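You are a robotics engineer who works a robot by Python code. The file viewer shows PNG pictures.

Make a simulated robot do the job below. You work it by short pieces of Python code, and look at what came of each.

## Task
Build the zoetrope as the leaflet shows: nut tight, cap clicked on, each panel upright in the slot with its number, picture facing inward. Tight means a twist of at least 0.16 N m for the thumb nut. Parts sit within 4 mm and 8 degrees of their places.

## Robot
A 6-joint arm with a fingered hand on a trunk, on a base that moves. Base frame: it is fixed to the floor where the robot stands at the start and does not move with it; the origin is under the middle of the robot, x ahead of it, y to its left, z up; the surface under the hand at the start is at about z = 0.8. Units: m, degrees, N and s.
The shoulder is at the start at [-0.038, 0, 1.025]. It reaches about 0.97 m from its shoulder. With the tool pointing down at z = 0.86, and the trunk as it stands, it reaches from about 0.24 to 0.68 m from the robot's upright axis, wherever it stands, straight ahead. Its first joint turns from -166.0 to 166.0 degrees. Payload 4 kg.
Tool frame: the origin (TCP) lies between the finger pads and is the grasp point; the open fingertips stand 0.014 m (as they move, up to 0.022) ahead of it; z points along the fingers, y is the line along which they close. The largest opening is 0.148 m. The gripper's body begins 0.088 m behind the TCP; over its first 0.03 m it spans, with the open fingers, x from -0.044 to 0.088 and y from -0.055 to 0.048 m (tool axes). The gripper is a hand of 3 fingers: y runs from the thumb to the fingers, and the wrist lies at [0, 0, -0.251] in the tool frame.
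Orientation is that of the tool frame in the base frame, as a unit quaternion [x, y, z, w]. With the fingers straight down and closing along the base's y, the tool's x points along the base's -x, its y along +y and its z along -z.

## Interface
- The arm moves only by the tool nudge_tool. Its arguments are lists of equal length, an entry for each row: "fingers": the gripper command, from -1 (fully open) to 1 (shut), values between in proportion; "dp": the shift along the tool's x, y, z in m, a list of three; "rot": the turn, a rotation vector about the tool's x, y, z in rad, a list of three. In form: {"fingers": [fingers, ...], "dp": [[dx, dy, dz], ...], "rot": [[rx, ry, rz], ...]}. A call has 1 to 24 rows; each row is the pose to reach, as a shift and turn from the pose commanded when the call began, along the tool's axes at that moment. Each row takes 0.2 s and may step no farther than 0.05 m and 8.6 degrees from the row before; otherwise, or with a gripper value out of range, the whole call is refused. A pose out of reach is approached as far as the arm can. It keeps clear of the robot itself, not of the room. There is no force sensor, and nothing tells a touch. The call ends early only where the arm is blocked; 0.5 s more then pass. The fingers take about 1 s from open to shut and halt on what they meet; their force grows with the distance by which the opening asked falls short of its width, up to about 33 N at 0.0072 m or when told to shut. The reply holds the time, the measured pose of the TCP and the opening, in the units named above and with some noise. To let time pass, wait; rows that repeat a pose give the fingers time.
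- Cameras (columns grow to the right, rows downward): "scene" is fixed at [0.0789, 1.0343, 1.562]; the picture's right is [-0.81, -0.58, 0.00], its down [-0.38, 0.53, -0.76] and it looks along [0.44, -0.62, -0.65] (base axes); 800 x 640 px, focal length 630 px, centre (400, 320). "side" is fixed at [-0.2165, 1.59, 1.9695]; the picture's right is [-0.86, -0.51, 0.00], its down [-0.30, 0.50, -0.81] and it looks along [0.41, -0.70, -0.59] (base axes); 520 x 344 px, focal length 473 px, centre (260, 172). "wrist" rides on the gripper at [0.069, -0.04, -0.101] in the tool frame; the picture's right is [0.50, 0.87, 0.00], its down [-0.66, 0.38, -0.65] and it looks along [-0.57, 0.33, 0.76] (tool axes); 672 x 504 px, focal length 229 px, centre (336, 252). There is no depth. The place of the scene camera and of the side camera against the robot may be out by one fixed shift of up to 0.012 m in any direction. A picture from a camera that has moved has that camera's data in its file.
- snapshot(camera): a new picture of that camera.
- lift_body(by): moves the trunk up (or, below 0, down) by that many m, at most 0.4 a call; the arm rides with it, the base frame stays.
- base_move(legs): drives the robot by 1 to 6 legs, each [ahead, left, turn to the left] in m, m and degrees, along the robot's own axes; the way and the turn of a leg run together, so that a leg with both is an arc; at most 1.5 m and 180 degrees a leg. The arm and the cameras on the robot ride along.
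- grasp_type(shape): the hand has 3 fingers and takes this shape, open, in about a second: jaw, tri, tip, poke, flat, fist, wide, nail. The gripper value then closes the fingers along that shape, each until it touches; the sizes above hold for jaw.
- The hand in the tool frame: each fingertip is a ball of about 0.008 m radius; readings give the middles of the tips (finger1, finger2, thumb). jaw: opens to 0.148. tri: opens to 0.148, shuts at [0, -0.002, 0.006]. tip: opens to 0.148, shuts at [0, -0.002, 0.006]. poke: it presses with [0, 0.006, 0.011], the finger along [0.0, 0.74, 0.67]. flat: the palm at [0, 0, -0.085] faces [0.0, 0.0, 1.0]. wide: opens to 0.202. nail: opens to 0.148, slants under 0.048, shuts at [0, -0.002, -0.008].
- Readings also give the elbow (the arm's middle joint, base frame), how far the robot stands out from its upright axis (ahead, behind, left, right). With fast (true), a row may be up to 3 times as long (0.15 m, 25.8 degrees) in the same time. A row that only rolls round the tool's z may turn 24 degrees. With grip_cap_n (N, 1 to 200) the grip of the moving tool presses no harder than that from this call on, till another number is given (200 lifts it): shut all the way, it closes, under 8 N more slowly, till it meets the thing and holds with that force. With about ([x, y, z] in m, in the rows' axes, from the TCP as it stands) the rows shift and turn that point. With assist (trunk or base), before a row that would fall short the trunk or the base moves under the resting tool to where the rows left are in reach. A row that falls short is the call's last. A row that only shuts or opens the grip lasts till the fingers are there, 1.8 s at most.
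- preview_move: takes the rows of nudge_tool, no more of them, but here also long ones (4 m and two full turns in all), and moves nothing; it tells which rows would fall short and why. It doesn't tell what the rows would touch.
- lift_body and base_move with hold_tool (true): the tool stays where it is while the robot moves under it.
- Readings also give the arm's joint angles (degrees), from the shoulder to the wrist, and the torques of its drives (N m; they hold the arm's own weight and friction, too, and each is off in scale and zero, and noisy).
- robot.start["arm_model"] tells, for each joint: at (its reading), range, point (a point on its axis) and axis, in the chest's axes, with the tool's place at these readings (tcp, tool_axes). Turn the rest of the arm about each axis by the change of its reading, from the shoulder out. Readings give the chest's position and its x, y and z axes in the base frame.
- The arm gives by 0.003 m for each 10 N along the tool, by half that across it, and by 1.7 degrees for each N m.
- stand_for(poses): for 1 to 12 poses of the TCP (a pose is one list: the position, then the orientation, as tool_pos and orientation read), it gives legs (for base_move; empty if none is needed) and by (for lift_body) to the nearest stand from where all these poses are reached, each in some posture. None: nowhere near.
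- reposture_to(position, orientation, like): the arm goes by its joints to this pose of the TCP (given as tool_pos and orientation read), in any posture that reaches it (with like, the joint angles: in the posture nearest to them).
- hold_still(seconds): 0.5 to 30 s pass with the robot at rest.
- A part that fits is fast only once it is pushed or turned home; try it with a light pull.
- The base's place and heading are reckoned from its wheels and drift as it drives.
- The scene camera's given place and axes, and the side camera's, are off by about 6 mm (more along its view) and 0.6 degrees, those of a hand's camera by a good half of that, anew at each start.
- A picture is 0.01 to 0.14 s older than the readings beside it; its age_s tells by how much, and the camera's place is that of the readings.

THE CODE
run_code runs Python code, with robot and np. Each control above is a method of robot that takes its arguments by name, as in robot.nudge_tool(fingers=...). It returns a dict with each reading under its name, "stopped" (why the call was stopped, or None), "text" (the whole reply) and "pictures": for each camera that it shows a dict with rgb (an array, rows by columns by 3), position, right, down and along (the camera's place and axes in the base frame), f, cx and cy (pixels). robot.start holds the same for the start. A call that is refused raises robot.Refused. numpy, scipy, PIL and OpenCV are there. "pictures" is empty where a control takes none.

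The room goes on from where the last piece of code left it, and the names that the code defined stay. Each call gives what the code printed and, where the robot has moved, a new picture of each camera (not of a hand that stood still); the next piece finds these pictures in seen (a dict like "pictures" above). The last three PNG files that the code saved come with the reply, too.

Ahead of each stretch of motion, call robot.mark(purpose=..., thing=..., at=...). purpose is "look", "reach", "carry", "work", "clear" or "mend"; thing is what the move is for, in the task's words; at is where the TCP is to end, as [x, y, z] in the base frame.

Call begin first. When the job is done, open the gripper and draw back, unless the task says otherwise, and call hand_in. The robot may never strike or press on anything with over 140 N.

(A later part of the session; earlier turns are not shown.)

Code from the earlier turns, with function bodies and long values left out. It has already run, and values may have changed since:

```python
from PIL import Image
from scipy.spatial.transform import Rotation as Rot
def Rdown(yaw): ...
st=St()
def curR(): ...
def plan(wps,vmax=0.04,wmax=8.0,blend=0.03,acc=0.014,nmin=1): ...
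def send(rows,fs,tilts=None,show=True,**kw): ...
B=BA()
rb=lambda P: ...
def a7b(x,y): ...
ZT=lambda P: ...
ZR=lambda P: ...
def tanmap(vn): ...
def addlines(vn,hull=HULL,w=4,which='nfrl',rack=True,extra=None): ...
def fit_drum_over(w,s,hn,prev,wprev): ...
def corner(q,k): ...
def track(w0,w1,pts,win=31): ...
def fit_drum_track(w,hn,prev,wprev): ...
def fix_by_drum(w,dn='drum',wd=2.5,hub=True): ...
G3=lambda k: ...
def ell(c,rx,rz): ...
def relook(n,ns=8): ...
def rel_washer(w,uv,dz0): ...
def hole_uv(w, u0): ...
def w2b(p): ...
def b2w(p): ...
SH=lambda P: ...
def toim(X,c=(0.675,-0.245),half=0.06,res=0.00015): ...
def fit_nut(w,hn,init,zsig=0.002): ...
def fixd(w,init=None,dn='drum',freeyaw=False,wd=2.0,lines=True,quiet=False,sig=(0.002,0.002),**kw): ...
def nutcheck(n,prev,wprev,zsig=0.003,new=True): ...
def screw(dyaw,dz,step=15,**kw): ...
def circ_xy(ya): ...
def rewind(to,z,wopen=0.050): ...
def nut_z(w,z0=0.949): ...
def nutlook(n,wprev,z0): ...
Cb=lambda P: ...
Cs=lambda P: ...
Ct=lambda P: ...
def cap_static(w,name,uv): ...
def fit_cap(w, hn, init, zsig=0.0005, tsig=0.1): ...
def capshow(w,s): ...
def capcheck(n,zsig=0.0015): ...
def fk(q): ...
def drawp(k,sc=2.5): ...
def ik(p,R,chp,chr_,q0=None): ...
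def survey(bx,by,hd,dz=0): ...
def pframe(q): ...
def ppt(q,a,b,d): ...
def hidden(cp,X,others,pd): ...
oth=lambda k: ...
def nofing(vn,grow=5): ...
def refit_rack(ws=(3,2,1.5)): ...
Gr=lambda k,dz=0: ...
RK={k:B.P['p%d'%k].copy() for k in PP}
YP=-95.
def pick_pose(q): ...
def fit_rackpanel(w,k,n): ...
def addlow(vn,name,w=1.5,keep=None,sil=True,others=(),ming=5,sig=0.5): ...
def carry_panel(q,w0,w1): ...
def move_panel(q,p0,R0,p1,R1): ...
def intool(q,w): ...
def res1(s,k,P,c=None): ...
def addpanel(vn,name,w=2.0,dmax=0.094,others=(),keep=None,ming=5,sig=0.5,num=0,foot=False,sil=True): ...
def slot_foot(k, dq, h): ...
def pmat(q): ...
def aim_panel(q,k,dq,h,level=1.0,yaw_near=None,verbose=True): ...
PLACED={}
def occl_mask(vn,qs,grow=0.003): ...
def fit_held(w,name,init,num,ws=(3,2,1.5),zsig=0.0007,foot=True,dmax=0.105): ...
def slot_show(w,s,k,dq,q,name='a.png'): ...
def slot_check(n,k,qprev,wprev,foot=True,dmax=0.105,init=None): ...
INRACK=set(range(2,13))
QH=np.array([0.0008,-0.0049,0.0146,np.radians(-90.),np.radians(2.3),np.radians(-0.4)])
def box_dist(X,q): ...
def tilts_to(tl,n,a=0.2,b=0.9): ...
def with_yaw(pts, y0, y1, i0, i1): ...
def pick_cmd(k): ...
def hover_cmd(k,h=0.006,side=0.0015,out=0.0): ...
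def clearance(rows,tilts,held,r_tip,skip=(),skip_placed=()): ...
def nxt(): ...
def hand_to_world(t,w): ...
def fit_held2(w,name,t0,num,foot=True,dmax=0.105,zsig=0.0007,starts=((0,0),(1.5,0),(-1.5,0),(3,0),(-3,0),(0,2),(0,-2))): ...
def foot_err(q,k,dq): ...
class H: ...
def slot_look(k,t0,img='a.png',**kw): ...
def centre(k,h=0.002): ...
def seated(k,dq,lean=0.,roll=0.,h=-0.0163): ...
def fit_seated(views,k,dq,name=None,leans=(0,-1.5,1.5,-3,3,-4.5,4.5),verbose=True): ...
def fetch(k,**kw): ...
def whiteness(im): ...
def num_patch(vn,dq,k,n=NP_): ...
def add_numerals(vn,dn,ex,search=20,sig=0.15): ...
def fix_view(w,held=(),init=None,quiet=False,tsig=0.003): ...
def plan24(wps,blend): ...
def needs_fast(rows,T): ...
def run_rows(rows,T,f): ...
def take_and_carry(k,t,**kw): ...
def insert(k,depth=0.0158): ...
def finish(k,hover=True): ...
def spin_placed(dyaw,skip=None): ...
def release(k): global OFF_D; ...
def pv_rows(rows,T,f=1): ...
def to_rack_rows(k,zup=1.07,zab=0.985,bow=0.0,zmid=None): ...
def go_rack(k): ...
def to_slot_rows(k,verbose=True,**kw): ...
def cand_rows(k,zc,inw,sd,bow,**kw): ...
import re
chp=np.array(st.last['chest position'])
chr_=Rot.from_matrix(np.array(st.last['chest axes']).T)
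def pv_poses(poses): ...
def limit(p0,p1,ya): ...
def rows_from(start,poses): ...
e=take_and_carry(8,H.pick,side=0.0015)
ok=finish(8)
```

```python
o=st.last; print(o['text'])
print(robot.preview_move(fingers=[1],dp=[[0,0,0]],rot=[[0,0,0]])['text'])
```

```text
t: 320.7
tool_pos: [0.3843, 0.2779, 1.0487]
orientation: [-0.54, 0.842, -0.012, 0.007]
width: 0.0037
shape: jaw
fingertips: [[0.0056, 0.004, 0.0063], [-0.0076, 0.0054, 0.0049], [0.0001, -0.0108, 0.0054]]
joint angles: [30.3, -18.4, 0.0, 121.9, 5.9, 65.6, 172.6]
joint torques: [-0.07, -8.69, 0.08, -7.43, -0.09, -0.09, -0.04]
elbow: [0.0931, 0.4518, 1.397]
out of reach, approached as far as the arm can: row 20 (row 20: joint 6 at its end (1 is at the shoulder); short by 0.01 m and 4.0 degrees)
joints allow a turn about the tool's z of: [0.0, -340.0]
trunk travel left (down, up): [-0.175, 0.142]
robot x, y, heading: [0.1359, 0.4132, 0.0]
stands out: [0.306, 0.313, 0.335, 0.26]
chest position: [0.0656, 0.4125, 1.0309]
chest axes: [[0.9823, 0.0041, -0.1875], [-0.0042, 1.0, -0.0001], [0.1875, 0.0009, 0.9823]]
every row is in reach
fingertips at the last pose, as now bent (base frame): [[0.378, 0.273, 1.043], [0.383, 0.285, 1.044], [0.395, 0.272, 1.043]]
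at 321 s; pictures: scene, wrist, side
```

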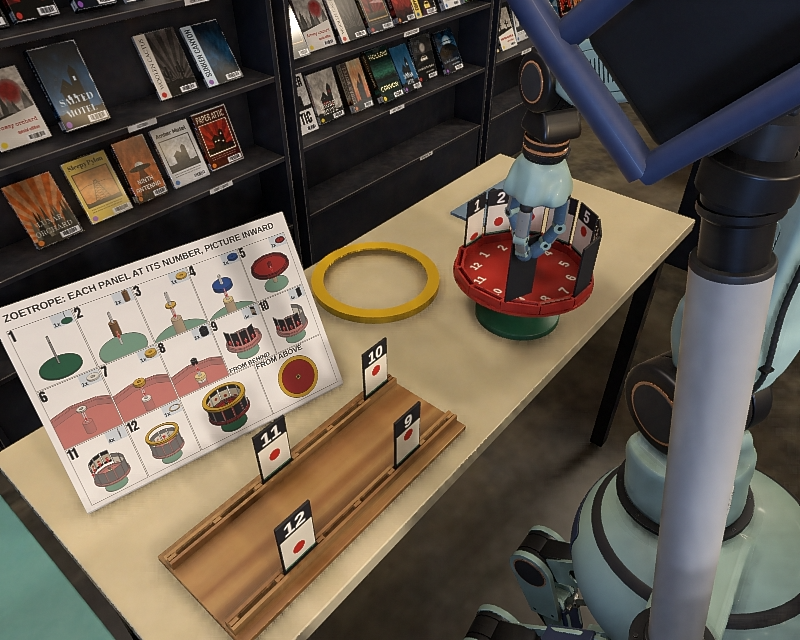

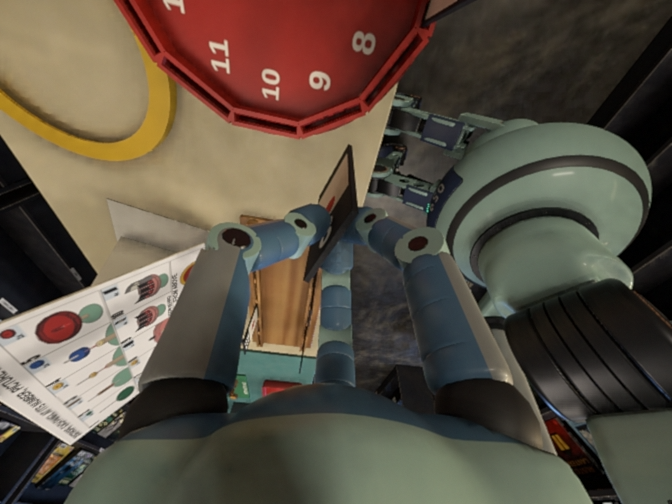

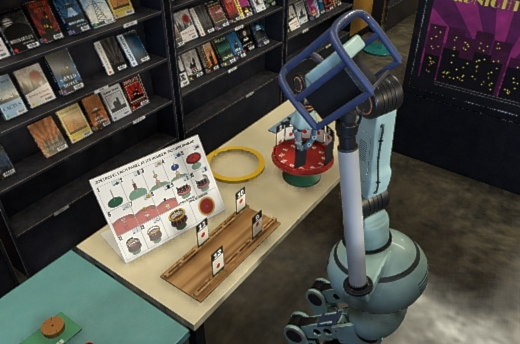

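```python
def resync():
    rng=np.random.default_rng(1); D=[];F=[]
    for i in range(14):
        d=rng.normal(size=3); d=d/np.linalg.norm(d)*0.5
        t=robot.preview_move(fingers=[st.f],dp=[[float(x) for x in d]],rot=[[0,0,0]])['text']
        m=re.search(r'base frame\): (\[\[.*\]\])',t); D.append(d); F.append(np.mean(eval(m.group(1)),0))
    D=np.array(D);F=np.array(F); c=np.mean(st.last['fingertips'],0)
    R,rs=Rot.align_vectors(F-F.mean(0),D-D.mean(0)); p=(F-R.apply(D+c)).mean(0)
    print('resid',np.abs(F-R.apply(D+c)-p).max())
    x=R.apply([-1,0,0]); ya=np.degrees(np.arctan2(x[1],x[0])); ya=st.yaw+(ya-st.yaw+180)%360-180
    st.p=p; st.yaw=float(ya); st.tilt=R*Rdown(ya).inv(); print(p,ya,np.degrees(st.tilt.as_rotvec()))
resync()
print('err',np.array(st.last['tool_pos'])-st.p, np.degrees((Rot.from_quat(st.last['orientation'])*curR().inv()).as_rotvec()))
pn,ya,tl=aim_panel(H.q,8,H.dq,0.005); print(pn,ya,np.degrees(tl.as_rotvec()))
print(np.round(ik(pn,tl*Rdown(ya),chp,chr_)[0],1), np.round(ik(st.p,curR(),chp,chr_)[0],1))
pn2,ya2,tl2=aim_panel(H.q,8,H.dq,-0.016); print(np.round(ik(pn2,tl2*Rdown(ya2),chp,chr_)[0],1))
```

```text
resid 0.00035693982028855986
[0.3847 0.2761 1.0487] -294.45427826670306 [-1.0059 -1.6522  0.0039]
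err [-0.0004  0.0018 -0.    ] [ 0.287   0.2321 -0.201 ]
foot: inward -11.66 along 81.45 above rim 35.66 mm; yaw 11.81 lean 0.38 roll -0.36 deg
[0.3459 0.2045 1.0181] -306.2700445649817 [-1.8394 -1.5101  0.0119]
[ 46.1 -14.6   0.  125.4   8.7  59.5 166.8] [ 30.6 -18.5   0.  122.2   6.   65.1 172.2]
foot: inward -11.66 along 81.45 above rim 35.66 mm; yaw 11.81 lean 0.38 roll -0.36 deg
[ 45.5 -13.2   0.  127.8   9.   55.7 166.8]
at 321 s; pictures: scene, wrist, side
```

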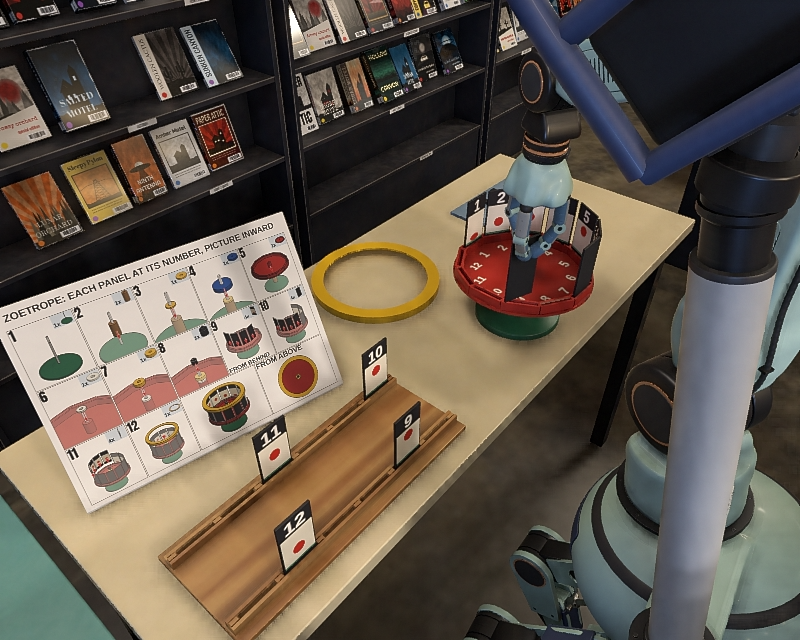

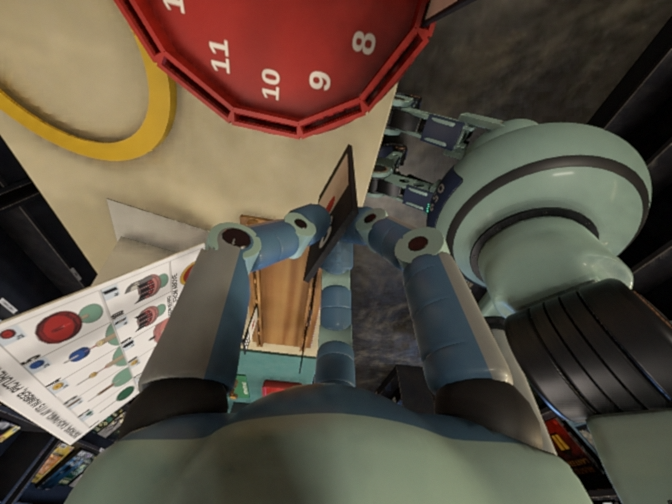

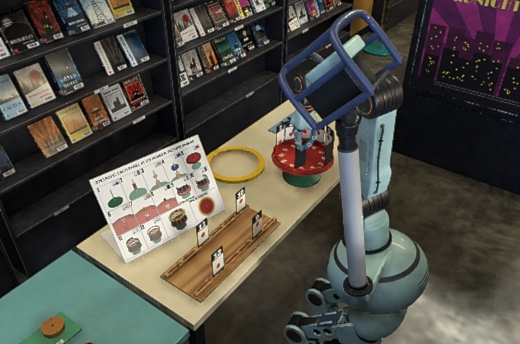

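```python
QH[:]=H.t
pn,ya,tl,n,u=hover_cmd(8,side=0.0012,h=0.006); print(pn,ya)
mid=pn+0.022*u+0.012*n+[0,0,0.008]
rows=plan([(mid,-299.0),(pn,ya)],0.03,8.0,0.02,0.012); T=tilts_to(tl,len(rows),0,0.8)
for r,t in zip(rows,T): print(np.round(r,3),np.round(ik(r[:3],t*Rdown(r[3]),chp,chr_)[0],1))
c=clearance(rows,T,True,0.009); print(c); txt=pv_rows(rows,T); print(txt)
assert txt.startswith('every') and c[0][0]>4.5 and max(abs(ik(r[:3],t*Rdown(r[3]),chp,chr_)[0][6]) for r,t in zip(rows[1:],T[1:]))<171
robot.mark(purpose='carry',thing='panel 8',at=[float(v) for v in pn])
o=send(rows,[1]*len(rows),tilts=T); assert 'out of reach' not in o['text']
print(o['joint angles']); e=slot_look(8,H.t.copy()); print(e)
```

```text
[0.3483 0.2086 1.0234] -306.35446964667966
[   0.382    0.266    1.046 -295.278] [ 32.4 -17.8   0.  122.3   6.1  64.5 171.1]
[   0.377    0.245    1.039 -296.925] [ 36.2 -16.4   0.  122.3   6.6  63.4 168.7]
[   0.368    0.222    1.031 -299.767] [ 40.7 -14.7   0.  122.5   7.3  62.  166.6]
[   0.355    0.212    1.026 -304.002] [ 43.5 -14.8   0.  124.    7.7  61.  167.8]
[   0.348    0.209    1.023 -306.354] [ 45.  -15.1   0.  124.8   8.   60.5 168.4]
[(5.9, ('slot', 7), 4), (9.3, 'rim', 4), (65.9, ('slot', 6), 4), (86.0, 'cap', 2)]
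every row is in reach
fingertips at the last pose, as now bent (base frame): [[0.341, 0.207, 1.017], [0.349, 0.217, 1.018], [0.357, 0.202, 1.018]]
t 322.2 cmd [0.3483 0.2086 1.0234] yaw -306.4 err mm [0.  1.  0.1] deg [-0.01 -0.11 -0.02] w 0.0037 stop None
[44.9, -15.2, 0.0, 124.8, 8.1, 60.6, 168.6]
drum: numerals [1, 2, 7, 8, 9, 10, 11, 12] rms 0.05 edges 107/119 yaw 24.29 tilt [ 0.13 -1.2 ] tool-cmd [-1.5  3.1 -0.6]
top:3|0.05 s1:7|0.13 e1:2|0.10 s-1:13|0.11 v-1:12|0.08 hd:5|0.03 wb:14|0.03 bt:8|0.14
in hand: top [-0.5 -4.4 11.8] yaw,lean,roll [ 0.54  2.09 -0.61] foot [  0.7  -0.4 -98.1]
foot: inward -0.44 along 2.69 above rim 9.68 mm; yaw -0.08 lean -0.26 roll 0.40 deg
[-0.4381  2.6893  9.677 ]
at 322 s; pictures: scene, wrist, side, a.png
```

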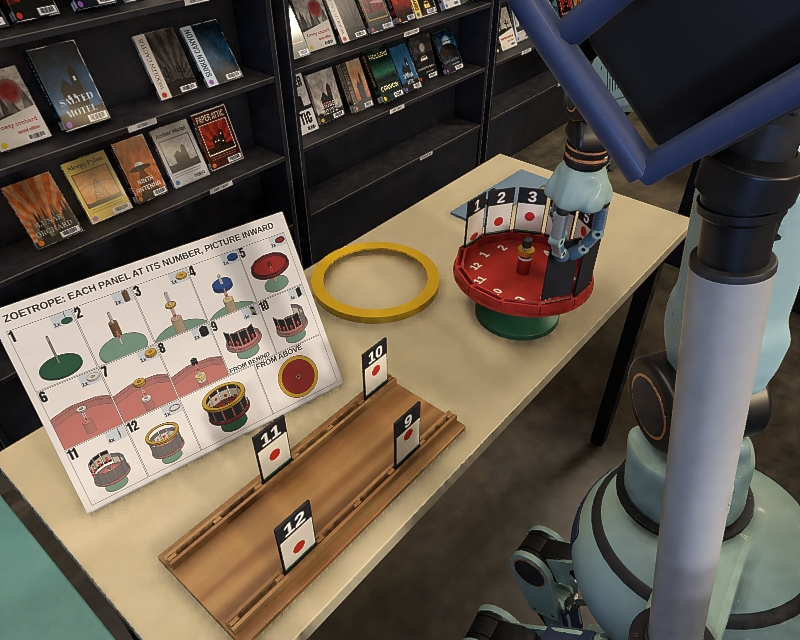

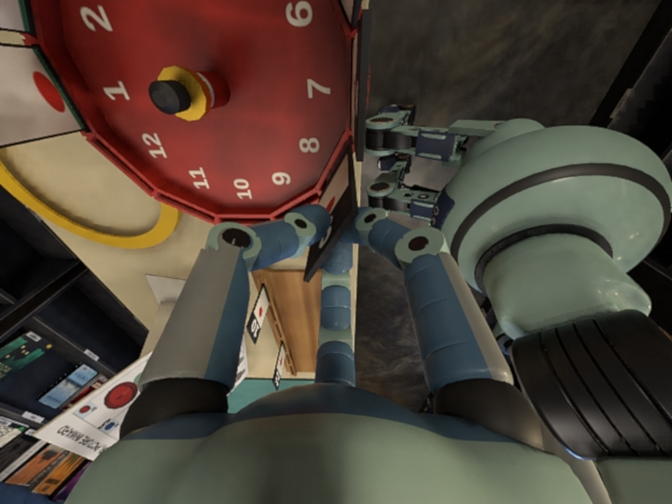

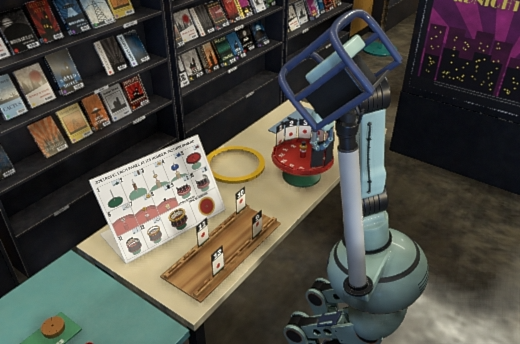

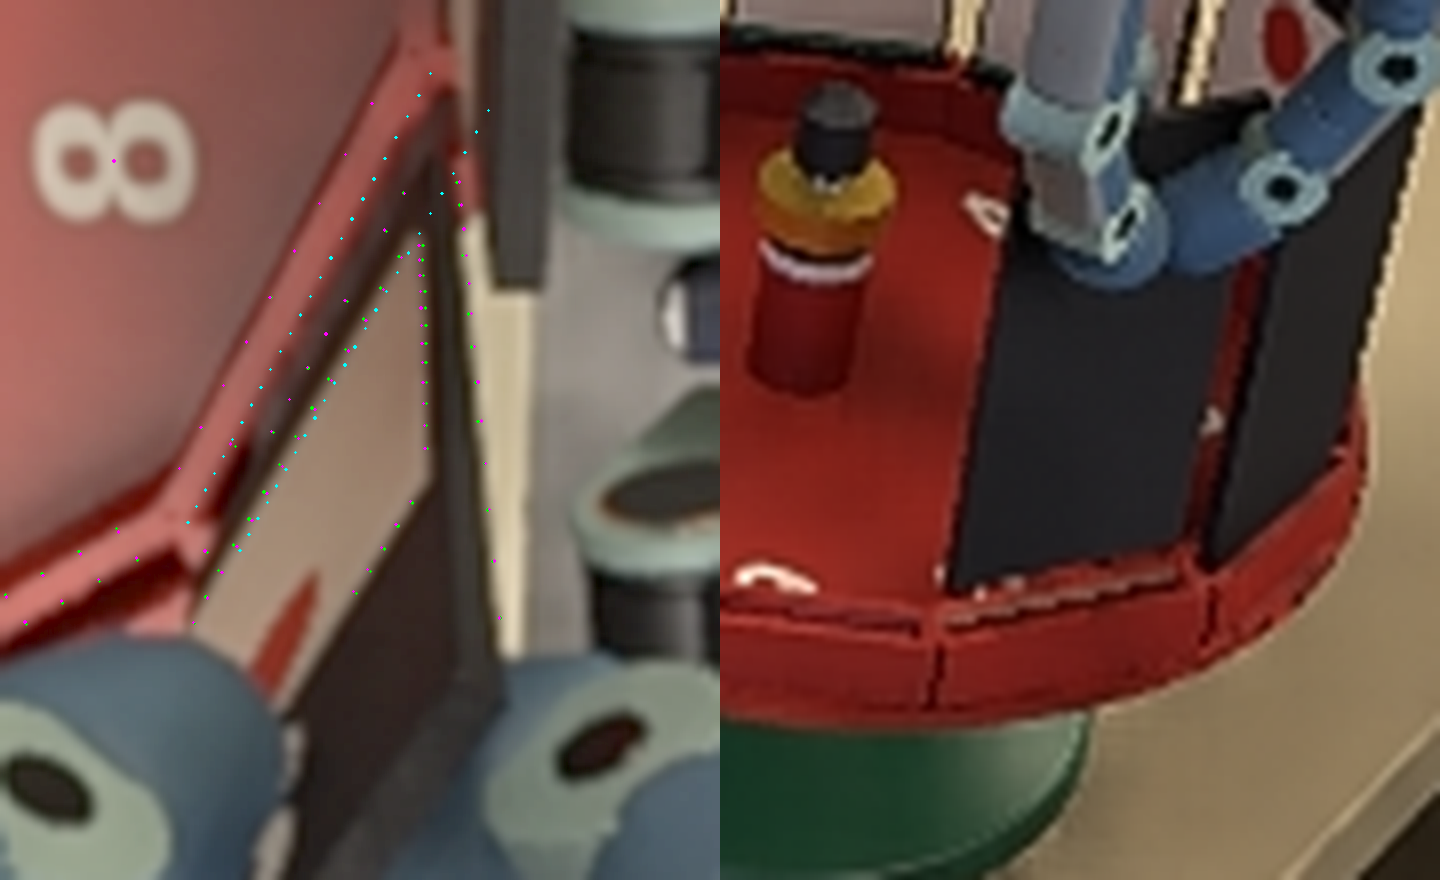

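```python
_send0=send
def send(rows,fs,tilts=None,show=True,**kw):
    o=_send0(rows,fs,tilts=tilts,show=show,**kw)
    if 'out of reach' in o['text']:
        print(o['text']); resync(); raise RuntimeError('row fell short')
    return o
ok=finish(8); print(ok)
```

```text
t 323.2 cmd [0.347  0.2053 1.0157] yaw -306.3 err mm [ 0.4  0.4 -1. ] deg [0.03 0.18 0.  ] w 0.0037 stop None
drum: numerals [1, 2, 7, 8, 9, 10, 11, 12] rms 0.04 edges 81/88 yaw 24.33 tilt [ 0.16 -1.26] tool-cmd [-1.4  2.9 -1.3]
top:5|0.05 s1:7|0.10 e1:2|0.10 s-1:8|0.20 v-1:12|0.06 hd:5|0.03 wb:14|0.03 bt:3|0.10
in hand: top [-0.5 -4.4 11.9] yaw,lean,roll [ 0.56  2.09 -0.45] foot [  0.3  -0.4 -98. ]
foot: inward -0.47 along -0.93 above rim 1.30 mm; yaw -0.08 lean 0.45 roll 0.46 deg
t 324.7 cmd [0.3468 0.2055 0.9986] yaw -306.2 err mm [-1.4  0.8  0.1] deg [-0.02  0.2  -0.22] w 0.0026 stop None
drum: numerals [1, 7, 8, 9, 10, 11, 12] rms 0.05 edges 72/75 yaw 24.72 tilt [ 0.18 -1.24] tool-cmd [-1.5  2.5 -0.7]
top:4|0.13 s1:7|0.04 e1:2|0.04 s-1:11|0.48 v-1:12|0.10 hd:5|0.03 wb:14|0.06
in hand: top [-0.1 -4.4 11.1] yaw,lean,roll [ 0.8   2.2  -0.05] foot [ -0.   -0.2 -98.8]
foot: inward 0.08 along 0.55 above rim -16.02 mm; yaw -0.22 lean 0.02 roll 0.10 deg
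t 325.9 cmd [0.3468 0.2055 0.9986] yaw -306.2 err mm [-1.3  0.7  0.4] deg [-0.02  0.2  -0.22] w 0.0412 stop None
drum: numerals [1, 7, 8, 11, 12] rms 0.06 edges 54/58 yaw 24.56 tilt [ 0.13 -1.24] tool-cmd [-1.4  2.5 -0.4]
panel 8 (np.int64(46), 53) foot [  0.1  -0.4 -16.8] yaw 0.1 lean(in+) 0.56 roll -0.86 top apothem 114.3 z 1.0083
seated True
True
at 326 s; pictures: scene, wrist, side, b.png, c.png
```

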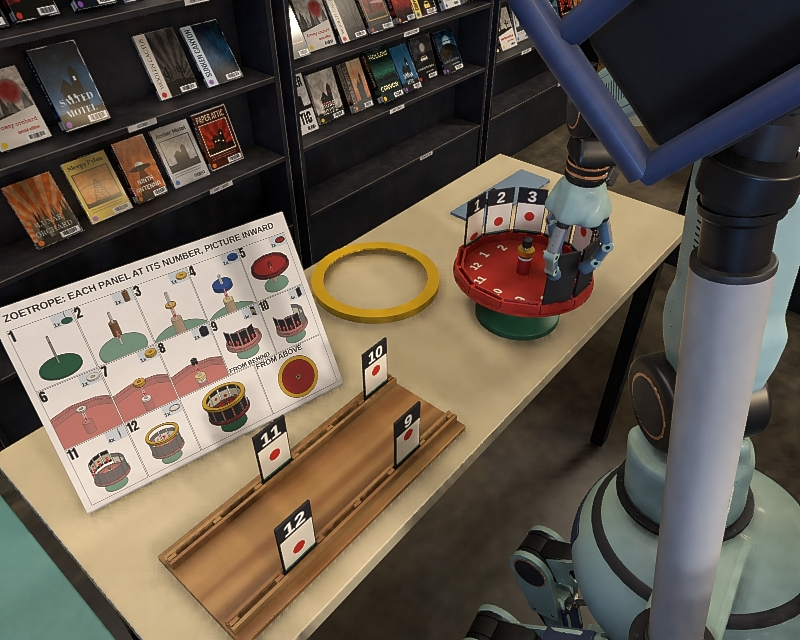

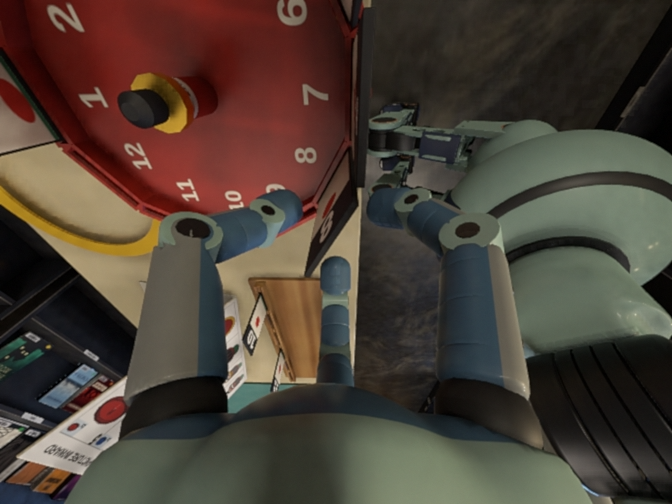

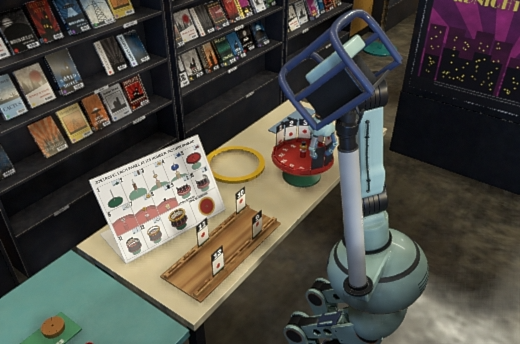

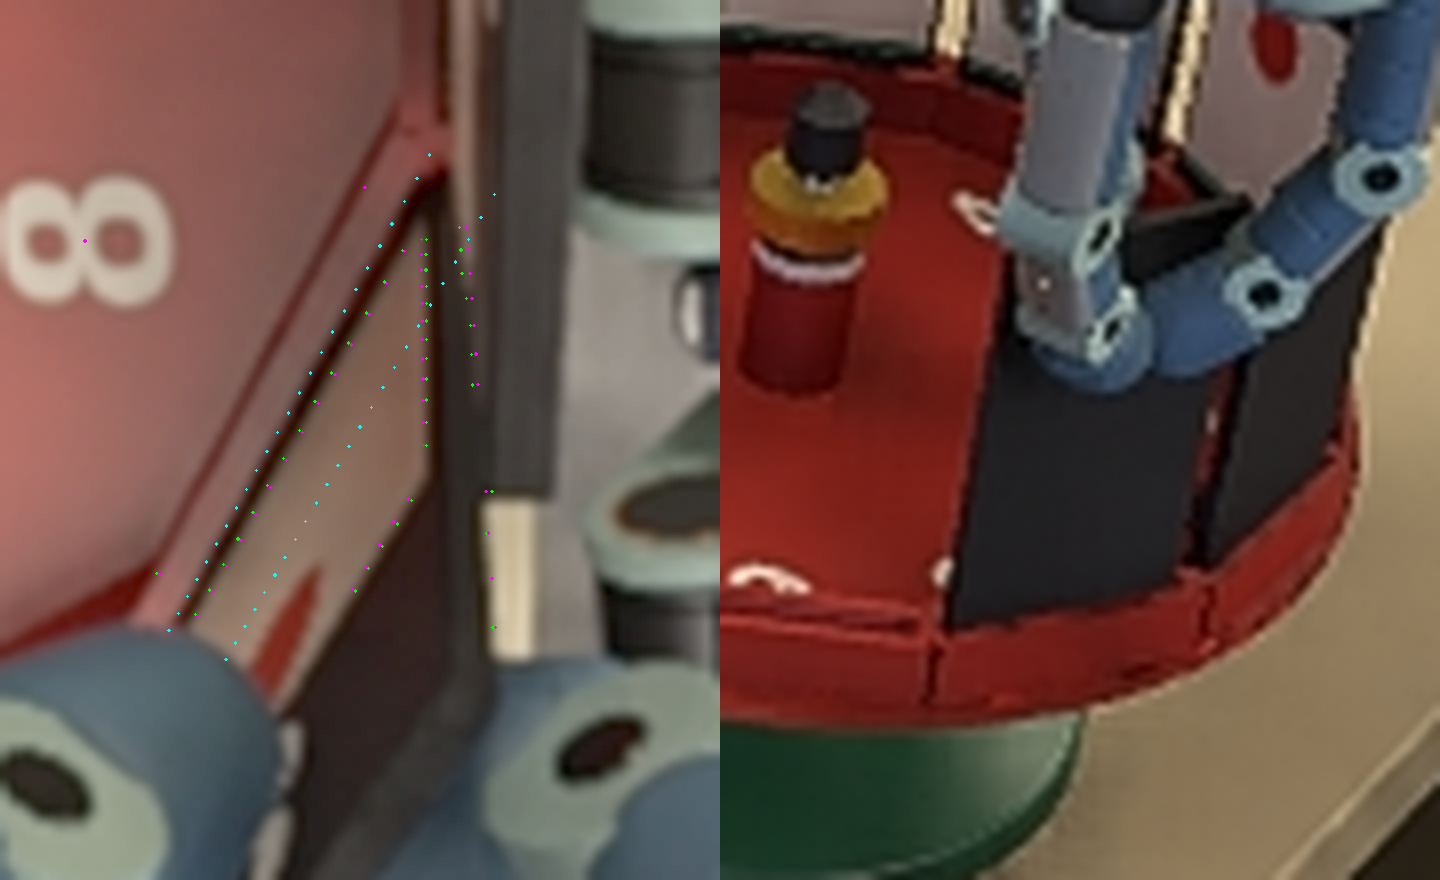

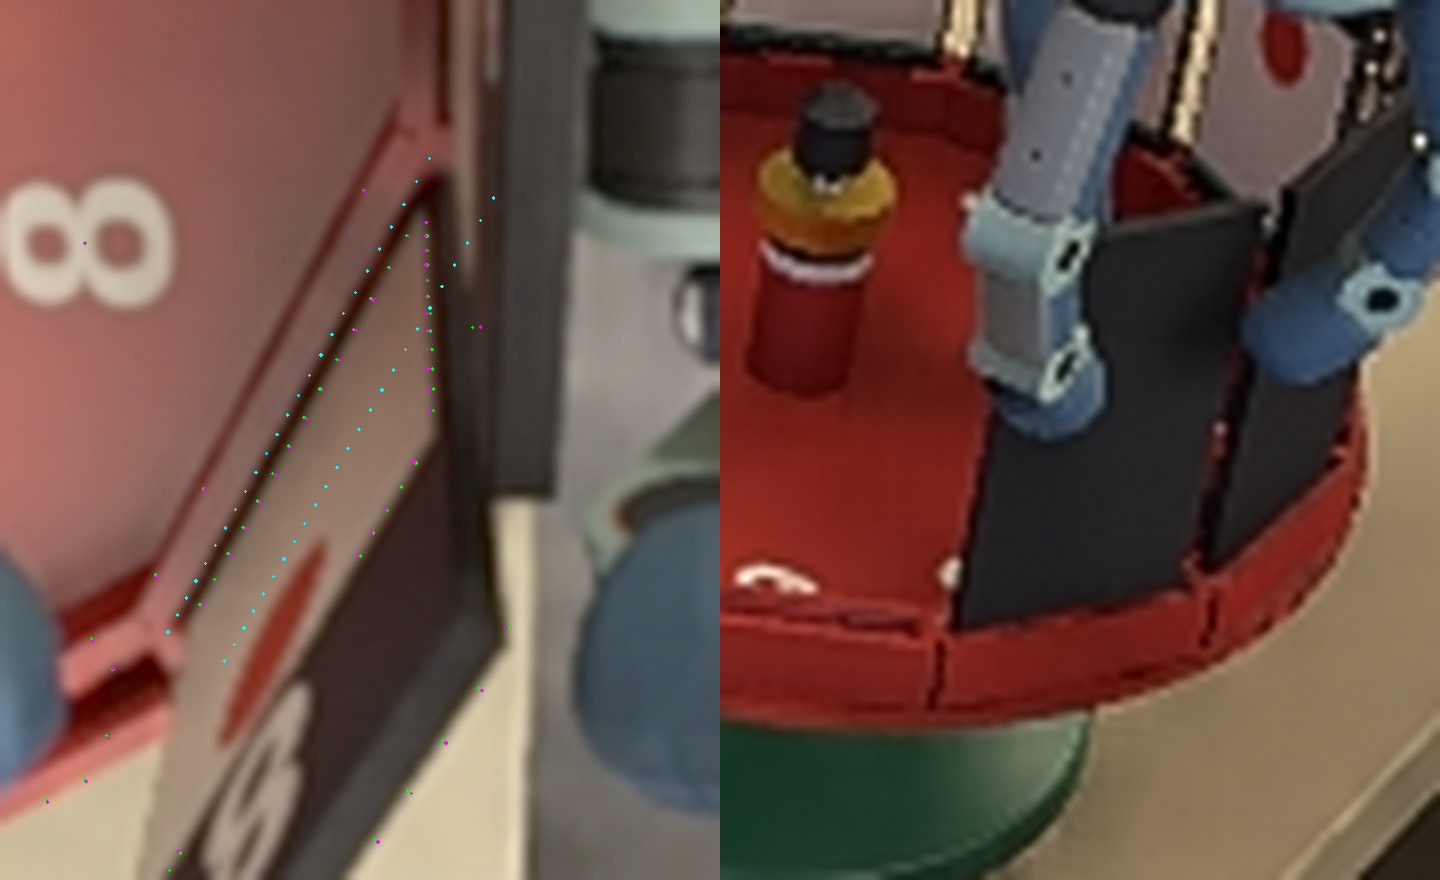

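```python
def joint_margin(rows,T):
    q=np.array(st.last['joint angles'],float); m2=m7=99; j7=q[6]
    for r,t in zip(rows,T):
        q,_=ik(r[:3],t*Rdown(r[3]),chp,chr_,q0=q); j7=j7+(q[6]-j7+180)%360-180
        m7=min(m7,172-abs(j7)); m2=min(m2,q[1]-np.interp(q[0],[5,30,40.5,47,50,60],[-41,-20,-17.9,-15.4,-15.1,-13]))
    return round(m2,1),round(m7,1)
def exit_rows(k,zup=1.034,dx=0.004,mid=None,zab=0.985,i0=1):
    tg=pick_cmd(k); ya=np.radians(st.yaw); yv=np.array([-np.sin(ya),np.cos(ya)])
    ty=intool(PLACED[k-1],H.w)[1]; sh=np.clip(ty+0.006,0,0.004)*yv
    up0=np.r_[st.p[:2]+sh,st.p[2]+0.012]; up=np.r_[st.p[:2]+sh+[dx,0],zup]; ab=np.r_[tg[:2],zab]
    rows=plan24(with_yaw([up0,up,np.array(mid),ab,tg],st.yaw,YP,1,3),[0.004,0.012,0.05,0.022]); return rows,tilts_to(Rot.identity(),len(rows),0.2,0.7)
for zup,dx,mid in ((1.036,0.003,(0.41,0.27,1.06)),(1.04,0.004,(0.40,0.25,1.06)),(1.045,0.006,(0.41,0.27,1.06))):
    rows,T=exit_rows(9,zup,dx,mid); print(len(rows),needs_fast(rows,T),clearance(rows,T,False,0.029),joint_margin(rows,T),pv_rows(rows,T,st.f)[:150])
print(np.round(rows,3))
```

```text
24 True [(7.6, ('slot', 8), 1), (8.0, ('rack', 9), 23), (13.7, ('slot', 7), 0), (59.0, 'cap', 0)] (np.float64(0.6), np.float64(5.8)) every row is in reach
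fingertips at the last pose, as now bent (base frame): [[0.43, 0.578, 0.898], [0.426, 0.529, 0.898], [0.384, 0.557, 0.898]]
24 True [(7.3, ('slot', 8), 1), (8.0, ('rack', 9), 23), (13.7, ('slot', 7), 0), (59.0, 'cap', 0)] (np.float64(0.5), np.float64(5.7)) every row is in reach
fingertips at the last pose, as now bent (base frame): [[0.43, 0.578, 0.898], [0.426, 0.529, 0.898], [0.384, 0.557, 0.898]]
24 True [(6.9, ('slot', 8), 1), (8.0, ('rack', 9), 23), (13.7, ('slot', 7), 0), (59.0, 'cap', 0)] (np.float64(0.5), np.float64(5.6)) every row is in reach
fingertips at the last pose, as now bent (base frame): [[0.43, 0.578, 0.898], [0.426, 0.529, 0.898], [0.384, 0.557, 0.898]]
[[   0.347    0.206    1.013 -306.193]
 [   0.353    0.207    1.041 -305.092]
 [   0.364    0.219    1.048 -296.372]
 [   0.377    0.234    1.052 -285.132]
 [   0.39     0.249    1.054 -273.893]
 [   0.399    0.265    1.055 -262.654]
 [   0.406    0.283    1.054 -251.415]
 [   0.409    0.301    1.051 -240.176]
 [   0.411    0.32     1.047 -228.936]
 [   0.411    0.34     1.042 -217.697]
 [   0.411    0.36     1.036 -206.458]
 [   0.411    0.379    1.031 -195.219]
 [   0.411    0.399    1.026 -183.979]
 [   0.412    0.419    1.021 -172.74 ]
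 [   0.412    0.438    1.016 -161.501]
 [   0.412    0.458    1.01  -150.262]
 [   0.412    0.478    1.005 -139.023]
 [   0.412    0.497    1.    -127.783]
 [   0.413    0.517    0.995 -116.544]
 [   0.413    0.536    0.99  -105.305]
 [   0.413    0.553    0.974  -96.003]
 [   0.413    0.554    0.939  -95.   ]
 [   0.413    0.554    0.916  -95.   ]
 [   0.413    0.554    0.904  -95.   ]]
at 326 s; pictures: scene, wrist, side
```

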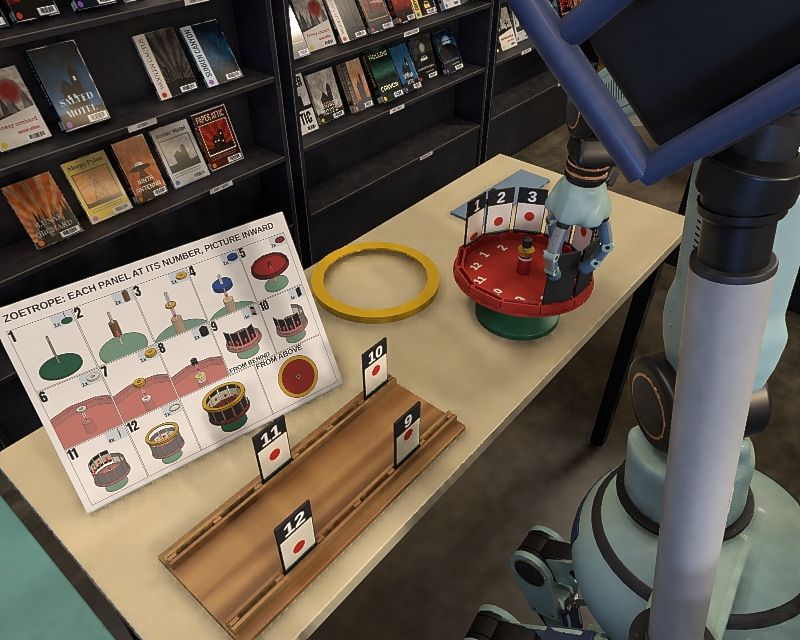

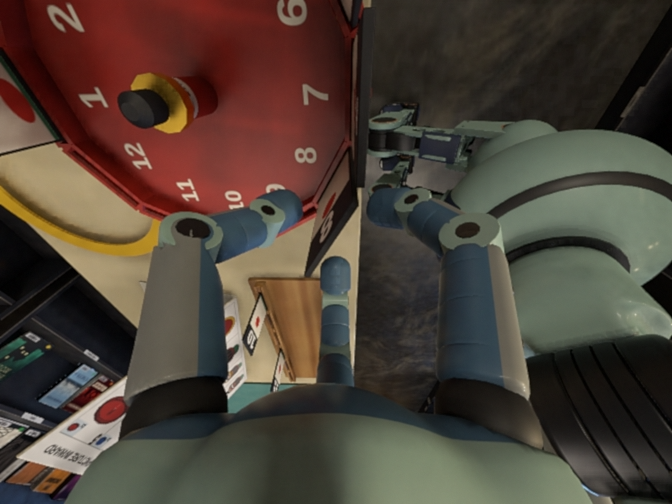

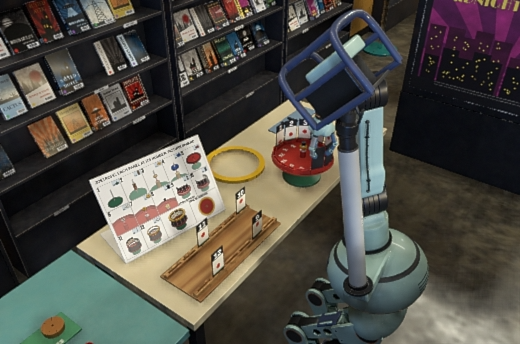

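```python
def retime(rows,knots_new,knots_old):
    Q=np.vstack([np.r_[st.p,st.yaw],rows]); s_=np.interp(np.arange(1,knots_new[-1]+1),knots_new,knots_old)
    return np.stack([np.interp(s_,np.arange(len(Q)),Q[:,j]) for j in range(4)],1)
def rack_look(k):
    n=nxt(); w,s=relook(n); name='q%d'%n; B.add(name,RK[k],[0.004,0.004,0.002,0.02,0.02,0.01]); kf=nofing(w)
    for ww in (4,2.5,1.5):
        kk=addpanel(w,name,w=ww,others=[RK[j] for j in INRACK if j!=k],keep=kf,num=k); B.solve([name],kk,it=4)
    r=np.concatenate([B.res1(x,B.P) for x in kk]); t=intool(B.P[name],w)
    print('fit',len(r),round(float(np.median(abs(r))),2),'in hand: top',np.round(t[:3]*1000,1),np.round(np.degrees(t[3:])+[90,0,0],2))
    Image.fromarray(B.draw(w,np.array((270,130,410,310)),3)).save('p.png'); H.pick=t
    return len(r)>45 and np.median(abs(r))<0.2 and abs(t[0])<0.004 and abs(t[1]+0.004)<0.003 and abs(t[2]-0.014)<0.0035
rows,T=exit_rows(9,1.044,0.004,(0.41,0.27,1.06)); rows=retime(rows,[0,1,3,20,24],[0,0.85,2,20,24])
c=clearance(rows,T,False,0.029); jm=joint_margin(rows,T); print(c,jm,np.round(rows[:5],3)); assert c[0][0]>6 and min(jm)>0.2
robot.mark(purpose='reach',thing='panel 9',at=[float(v) for v in rows[-1][:3]])
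run_rows(rows,T,st.f)
okp=rack_look(9); print(okp)
QH[:]=[-0.0003,-0.0046,0.0135]+list(np.radians([-90+0.4,2.2,0]))
if okp:
    QH[0]=H.pick[0]; QH[2]=H.pick[2]
    rows,T=to_slot_rows(9,side=0.001); print(joint_margin(rows,T)); print(np.round(rows,3))
```

```text
[(7.5, ('slot', 8), 2), (8.0, ('rack', 9), 23), (13.7, ('slot', 7), 0), (58.9, 'cap', 0)] (np.float64(0.2), np.float64(5.8)) [[   0.347    0.206    1.011 -306.193]
 [   0.349    0.207    1.025 -305.621]
 [   0.352    0.208    1.041 -304.848]
 [   0.363    0.22     1.047 -295.477]
 [   0.378    0.235    1.051 -283.589]]
Traceback (most recent call last):
  File "code172", line 13, in <module>
    c=clearance(rows,T,False,0.029); jm=joint_margin(rows,T); print(c,jm,np.round(rows[:5],3)); assert c[0][0]>6 and min(jm)>0.2
                                                                                                       ^^^^^^^^^^^^^^^^^^^^^^^^^
AssertionError
at 326 s; pictures: none, as the robot has not moved
```

```python
rows,T=exit_rows(9,1.044,0.0065,(0.415,0.265,1.06)); rows=retime(rows,[0,1,3,20,24],[0,0.85,2,20,24])
c=clearance(rows,T,False,0.029); jm=joint_margin(rows,T); print(c,jm,np.round(rows[:5],3)); assert c[0][0]>6 and min(jm)>0.25
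robot.mark(purpose='reach',thing='panel 9',at=[float(v) for v in rows[-1][:3]])
run_rows(rows,T,st.f)
okp=rack_look(9); print(okp)
print(QH)
QH[:]=[-0.0003,-0.0046,0.0135]+list(np.radians([-90+0.4,2.2,0]))
print(QH)
if okp:
    QH[0]=H.pick[0]; QH[2]=H.pick[2]
    rows,T=to_slot_rows(9,side=0.001); print(joint_margin(rows,T)); print(np.round(rows,3))
```

```text
[(6.9, ('slot', 8), 2), (8.0, ('rack', 9), 23), (13.7, ('slot', 7), 0), (58.9, 'cap', 0)] (np.float64(0.6), np.float64(5.6)) [[   0.347    0.206    1.011 -306.193]
 [   0.35     0.207    1.025 -305.657]
 [   0.354    0.207    1.041 -304.932]
 [   0.367    0.219    1.048 -295.557]
 [   0.382    0.234    1.051 -283.665]]
t 331.5 cmd [0.4129 0.5545 0.9041] yaw -95.0 err mm [ 1.6 -1.2 -0.6] deg [0.01 0.16 0.22] w 0.0416 stop None
fit 69 0.05 in hand: top [-1.7 -4.8 14.2] [-0.09  0.13 -0.03]
True
[-0.0005 -0.0044  0.0116 -1.5617  0.0355 -0.0121]
[-0.0003 -0.0046  0.0135 -1.5638  0.0384  0.    ]
to slot 9 rows 22 [(5.7, ('slot', 8), 21), (9.1, 'rim', 21), (65.6, ('slot', 7), 21), (87.0, 'cap', 21)] (1.055, -0.04, 0.03, 0) fast False
(np.float64(6.2), np.float64(23.9))
[[  0.413   0.554   0.915 -95.   ]
 [  0.413   0.554   0.937 -95.   ]
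 [  0.413   0.554   0.969 -95.   ]
 [  0.413   0.554   1.013 -95.   ]
 [  0.413   0.547   1.052 -91.775]
 [  0.412   0.53    1.059 -83.586]
 [  0.412   0.512   1.058 -75.398]
 [  0.412   0.494   1.058 -67.209]
 [  0.411   0.476   1.057 -59.02 ]
 [  0.411   0.458   1.056 -50.832]
 [  0.411   0.44    1.055 -42.643]
 [  0.41    0.423   1.055 -34.454]
 [  0.41    0.405   1.054 -26.266]
 [  0.409   0.387   1.053 -18.077]
 [  0.409   0.369   1.052  -9.888]
 [  0.409   0.351   1.051  -1.7  ]
 [  0.408   0.333   1.05    6.489]
 [  0.407   0.313   1.048  14.678]
 [  0.406   0.292   1.043  21.229]
 [  0.402   0.269   1.032  23.935]
 [  0.398   0.254   1.024  23.935]
 [  0.397   0.246   1.02   23.935]]
at 332 s; pictures: scene, wrist, side, p.png
```

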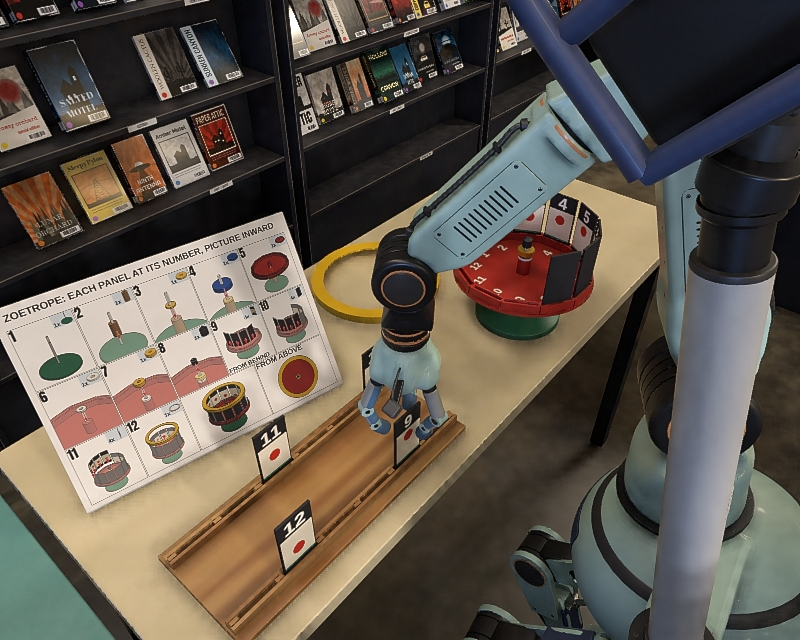

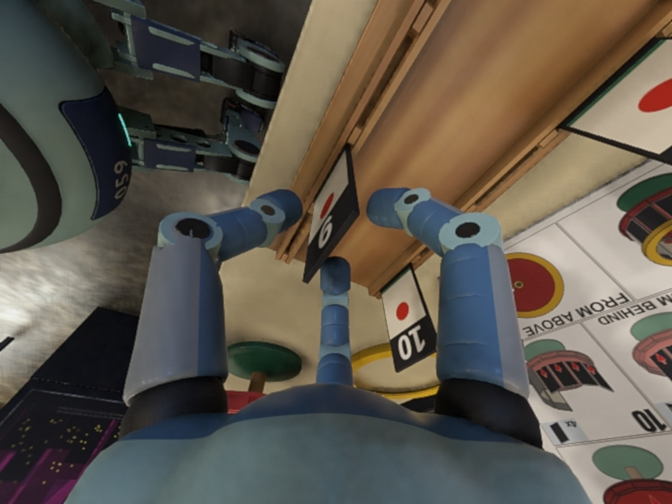

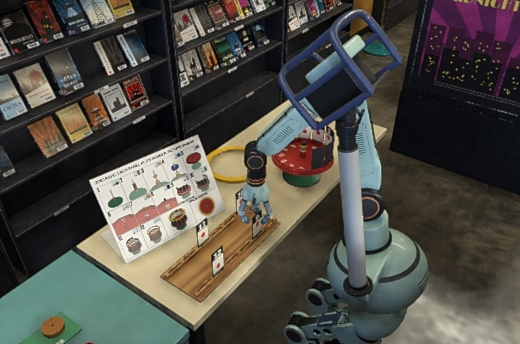

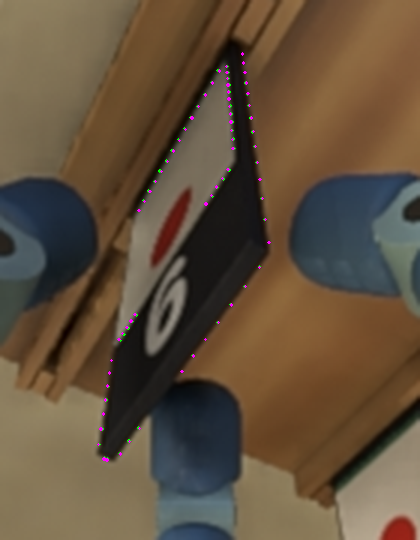

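```python
e=take_and_carry(9,H.pick,side=0.0015,h=0.007)
print(e)
ok=finish(9); print(ok)
```

```text
to slot 9 rows 22 [(6.2, ('slot', 8), 21), (10.1, 'rim', 21), (66.0, ('slot', 7), 21), (87.7, 'cap', 21)] (1.055, -0.04, 0.03, 0) fast False
t 333.6 cmd [0.4129 0.5545 0.9041] yaw -95.0 err mm [ 1.5 -1.2 -0.3] deg [0.08 0.08 0.22] w 0.0051 stop None
[[0.0077, 0.0052, 0.0064], [-0.0073, 0.0049, 0.0052], [0.0004, -0.0106, 0.0056]]
t 338.5 cmd [0.3973 0.2466 1.0207] yaw 23.9 err mm [-0.  -0.3 -0.9] deg [-0.11 -0.01  0.19] w 0.005 stop None
j7 -147.9
drum: numerals [1, 2, 8, 9, 10, 11, 12] rms 0.04 edges 76/86 yaw 24.44 tilt [-0.01 -1.28] tool-cmd [-0.7  2.7 -0.7]
top:4|0.04 s1:7|0.09 e1:2|0.20 s-1:8|0.13 v-1:12|0.11 hd:5|0.04 wb:14|0.11 bt:12|0.06
in hand: top [-1.1 -5.5 14.2] yaw,lean,roll [0.05 4.63 2.04] foot [ -5.    3.4 -95.4]
foot: inward -3.77 along -1.09 above rim 8.85 mm; yaw -0.28 lean 2.13 roll 2.36 deg
[-3.7723 -1.0906  8.8545]
t 339.5 cmd [0.3948 0.2452 1.014 ] yaw 24.2 err mm [0.1 0.6 0.9] deg [-0.11 -0.13 -0.09] w 0.005 stop None
drum: numerals [1, 2, 8, 9, 10, 11, 12] rms 0.03 edges 75/79 yaw 24.49 tilt [-0.02 -1.29] tool-cmd [-0.9  1.8  0.3]
top:4|0.03 s1:7|0.08 e1:2|0.11 s-1:5|0.05 v-1:12|0.07 hd:5|0.02 wb:14|0.03 bt:11|0.40
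in hand: top [-0.7 -5.5 14.2] yaw,lean,roll [-0.    4.68  2.52] foot [ -5.6   3.5 -95.4]
foot: inward 0.89 along -1.03 above rim 3.01 mm; yaw -0.29 lean -0.12 roll 0.44 deg
t 341.0 cmd [0.3948 0.2459 0.9952] yaw 24.5 err mm [0.8 1.3 1.3] deg [-0.2 -0.2  0. ] w 0.0044 stop None
drum: numerals [] rms 0.00 edges 9/33 yaw 23.64 tilt [ 0.28 -1.17] tool-cmd [ 1.5  1.5 -0.3]
top:4|0.27 s1:1|1.30 e1:2|0.19 s-1:3|0.53 v-1:7|0.37 hd:0|0.00 wb:7|0.41
in hand: top [ 1.  -5.2 14. ] yaw,lean,roll [-1.38  4.55  3.38] foot [ -5.2   3.7 -95.4]
foot: inward 1.18 along 1.11 above rim -16.43 mm; yaw -0.32 lean -0.09 roll 0.56 deg
CHECK insert
False
at 341 s; pictures: scene, wrist, side, a.png, b.png
```

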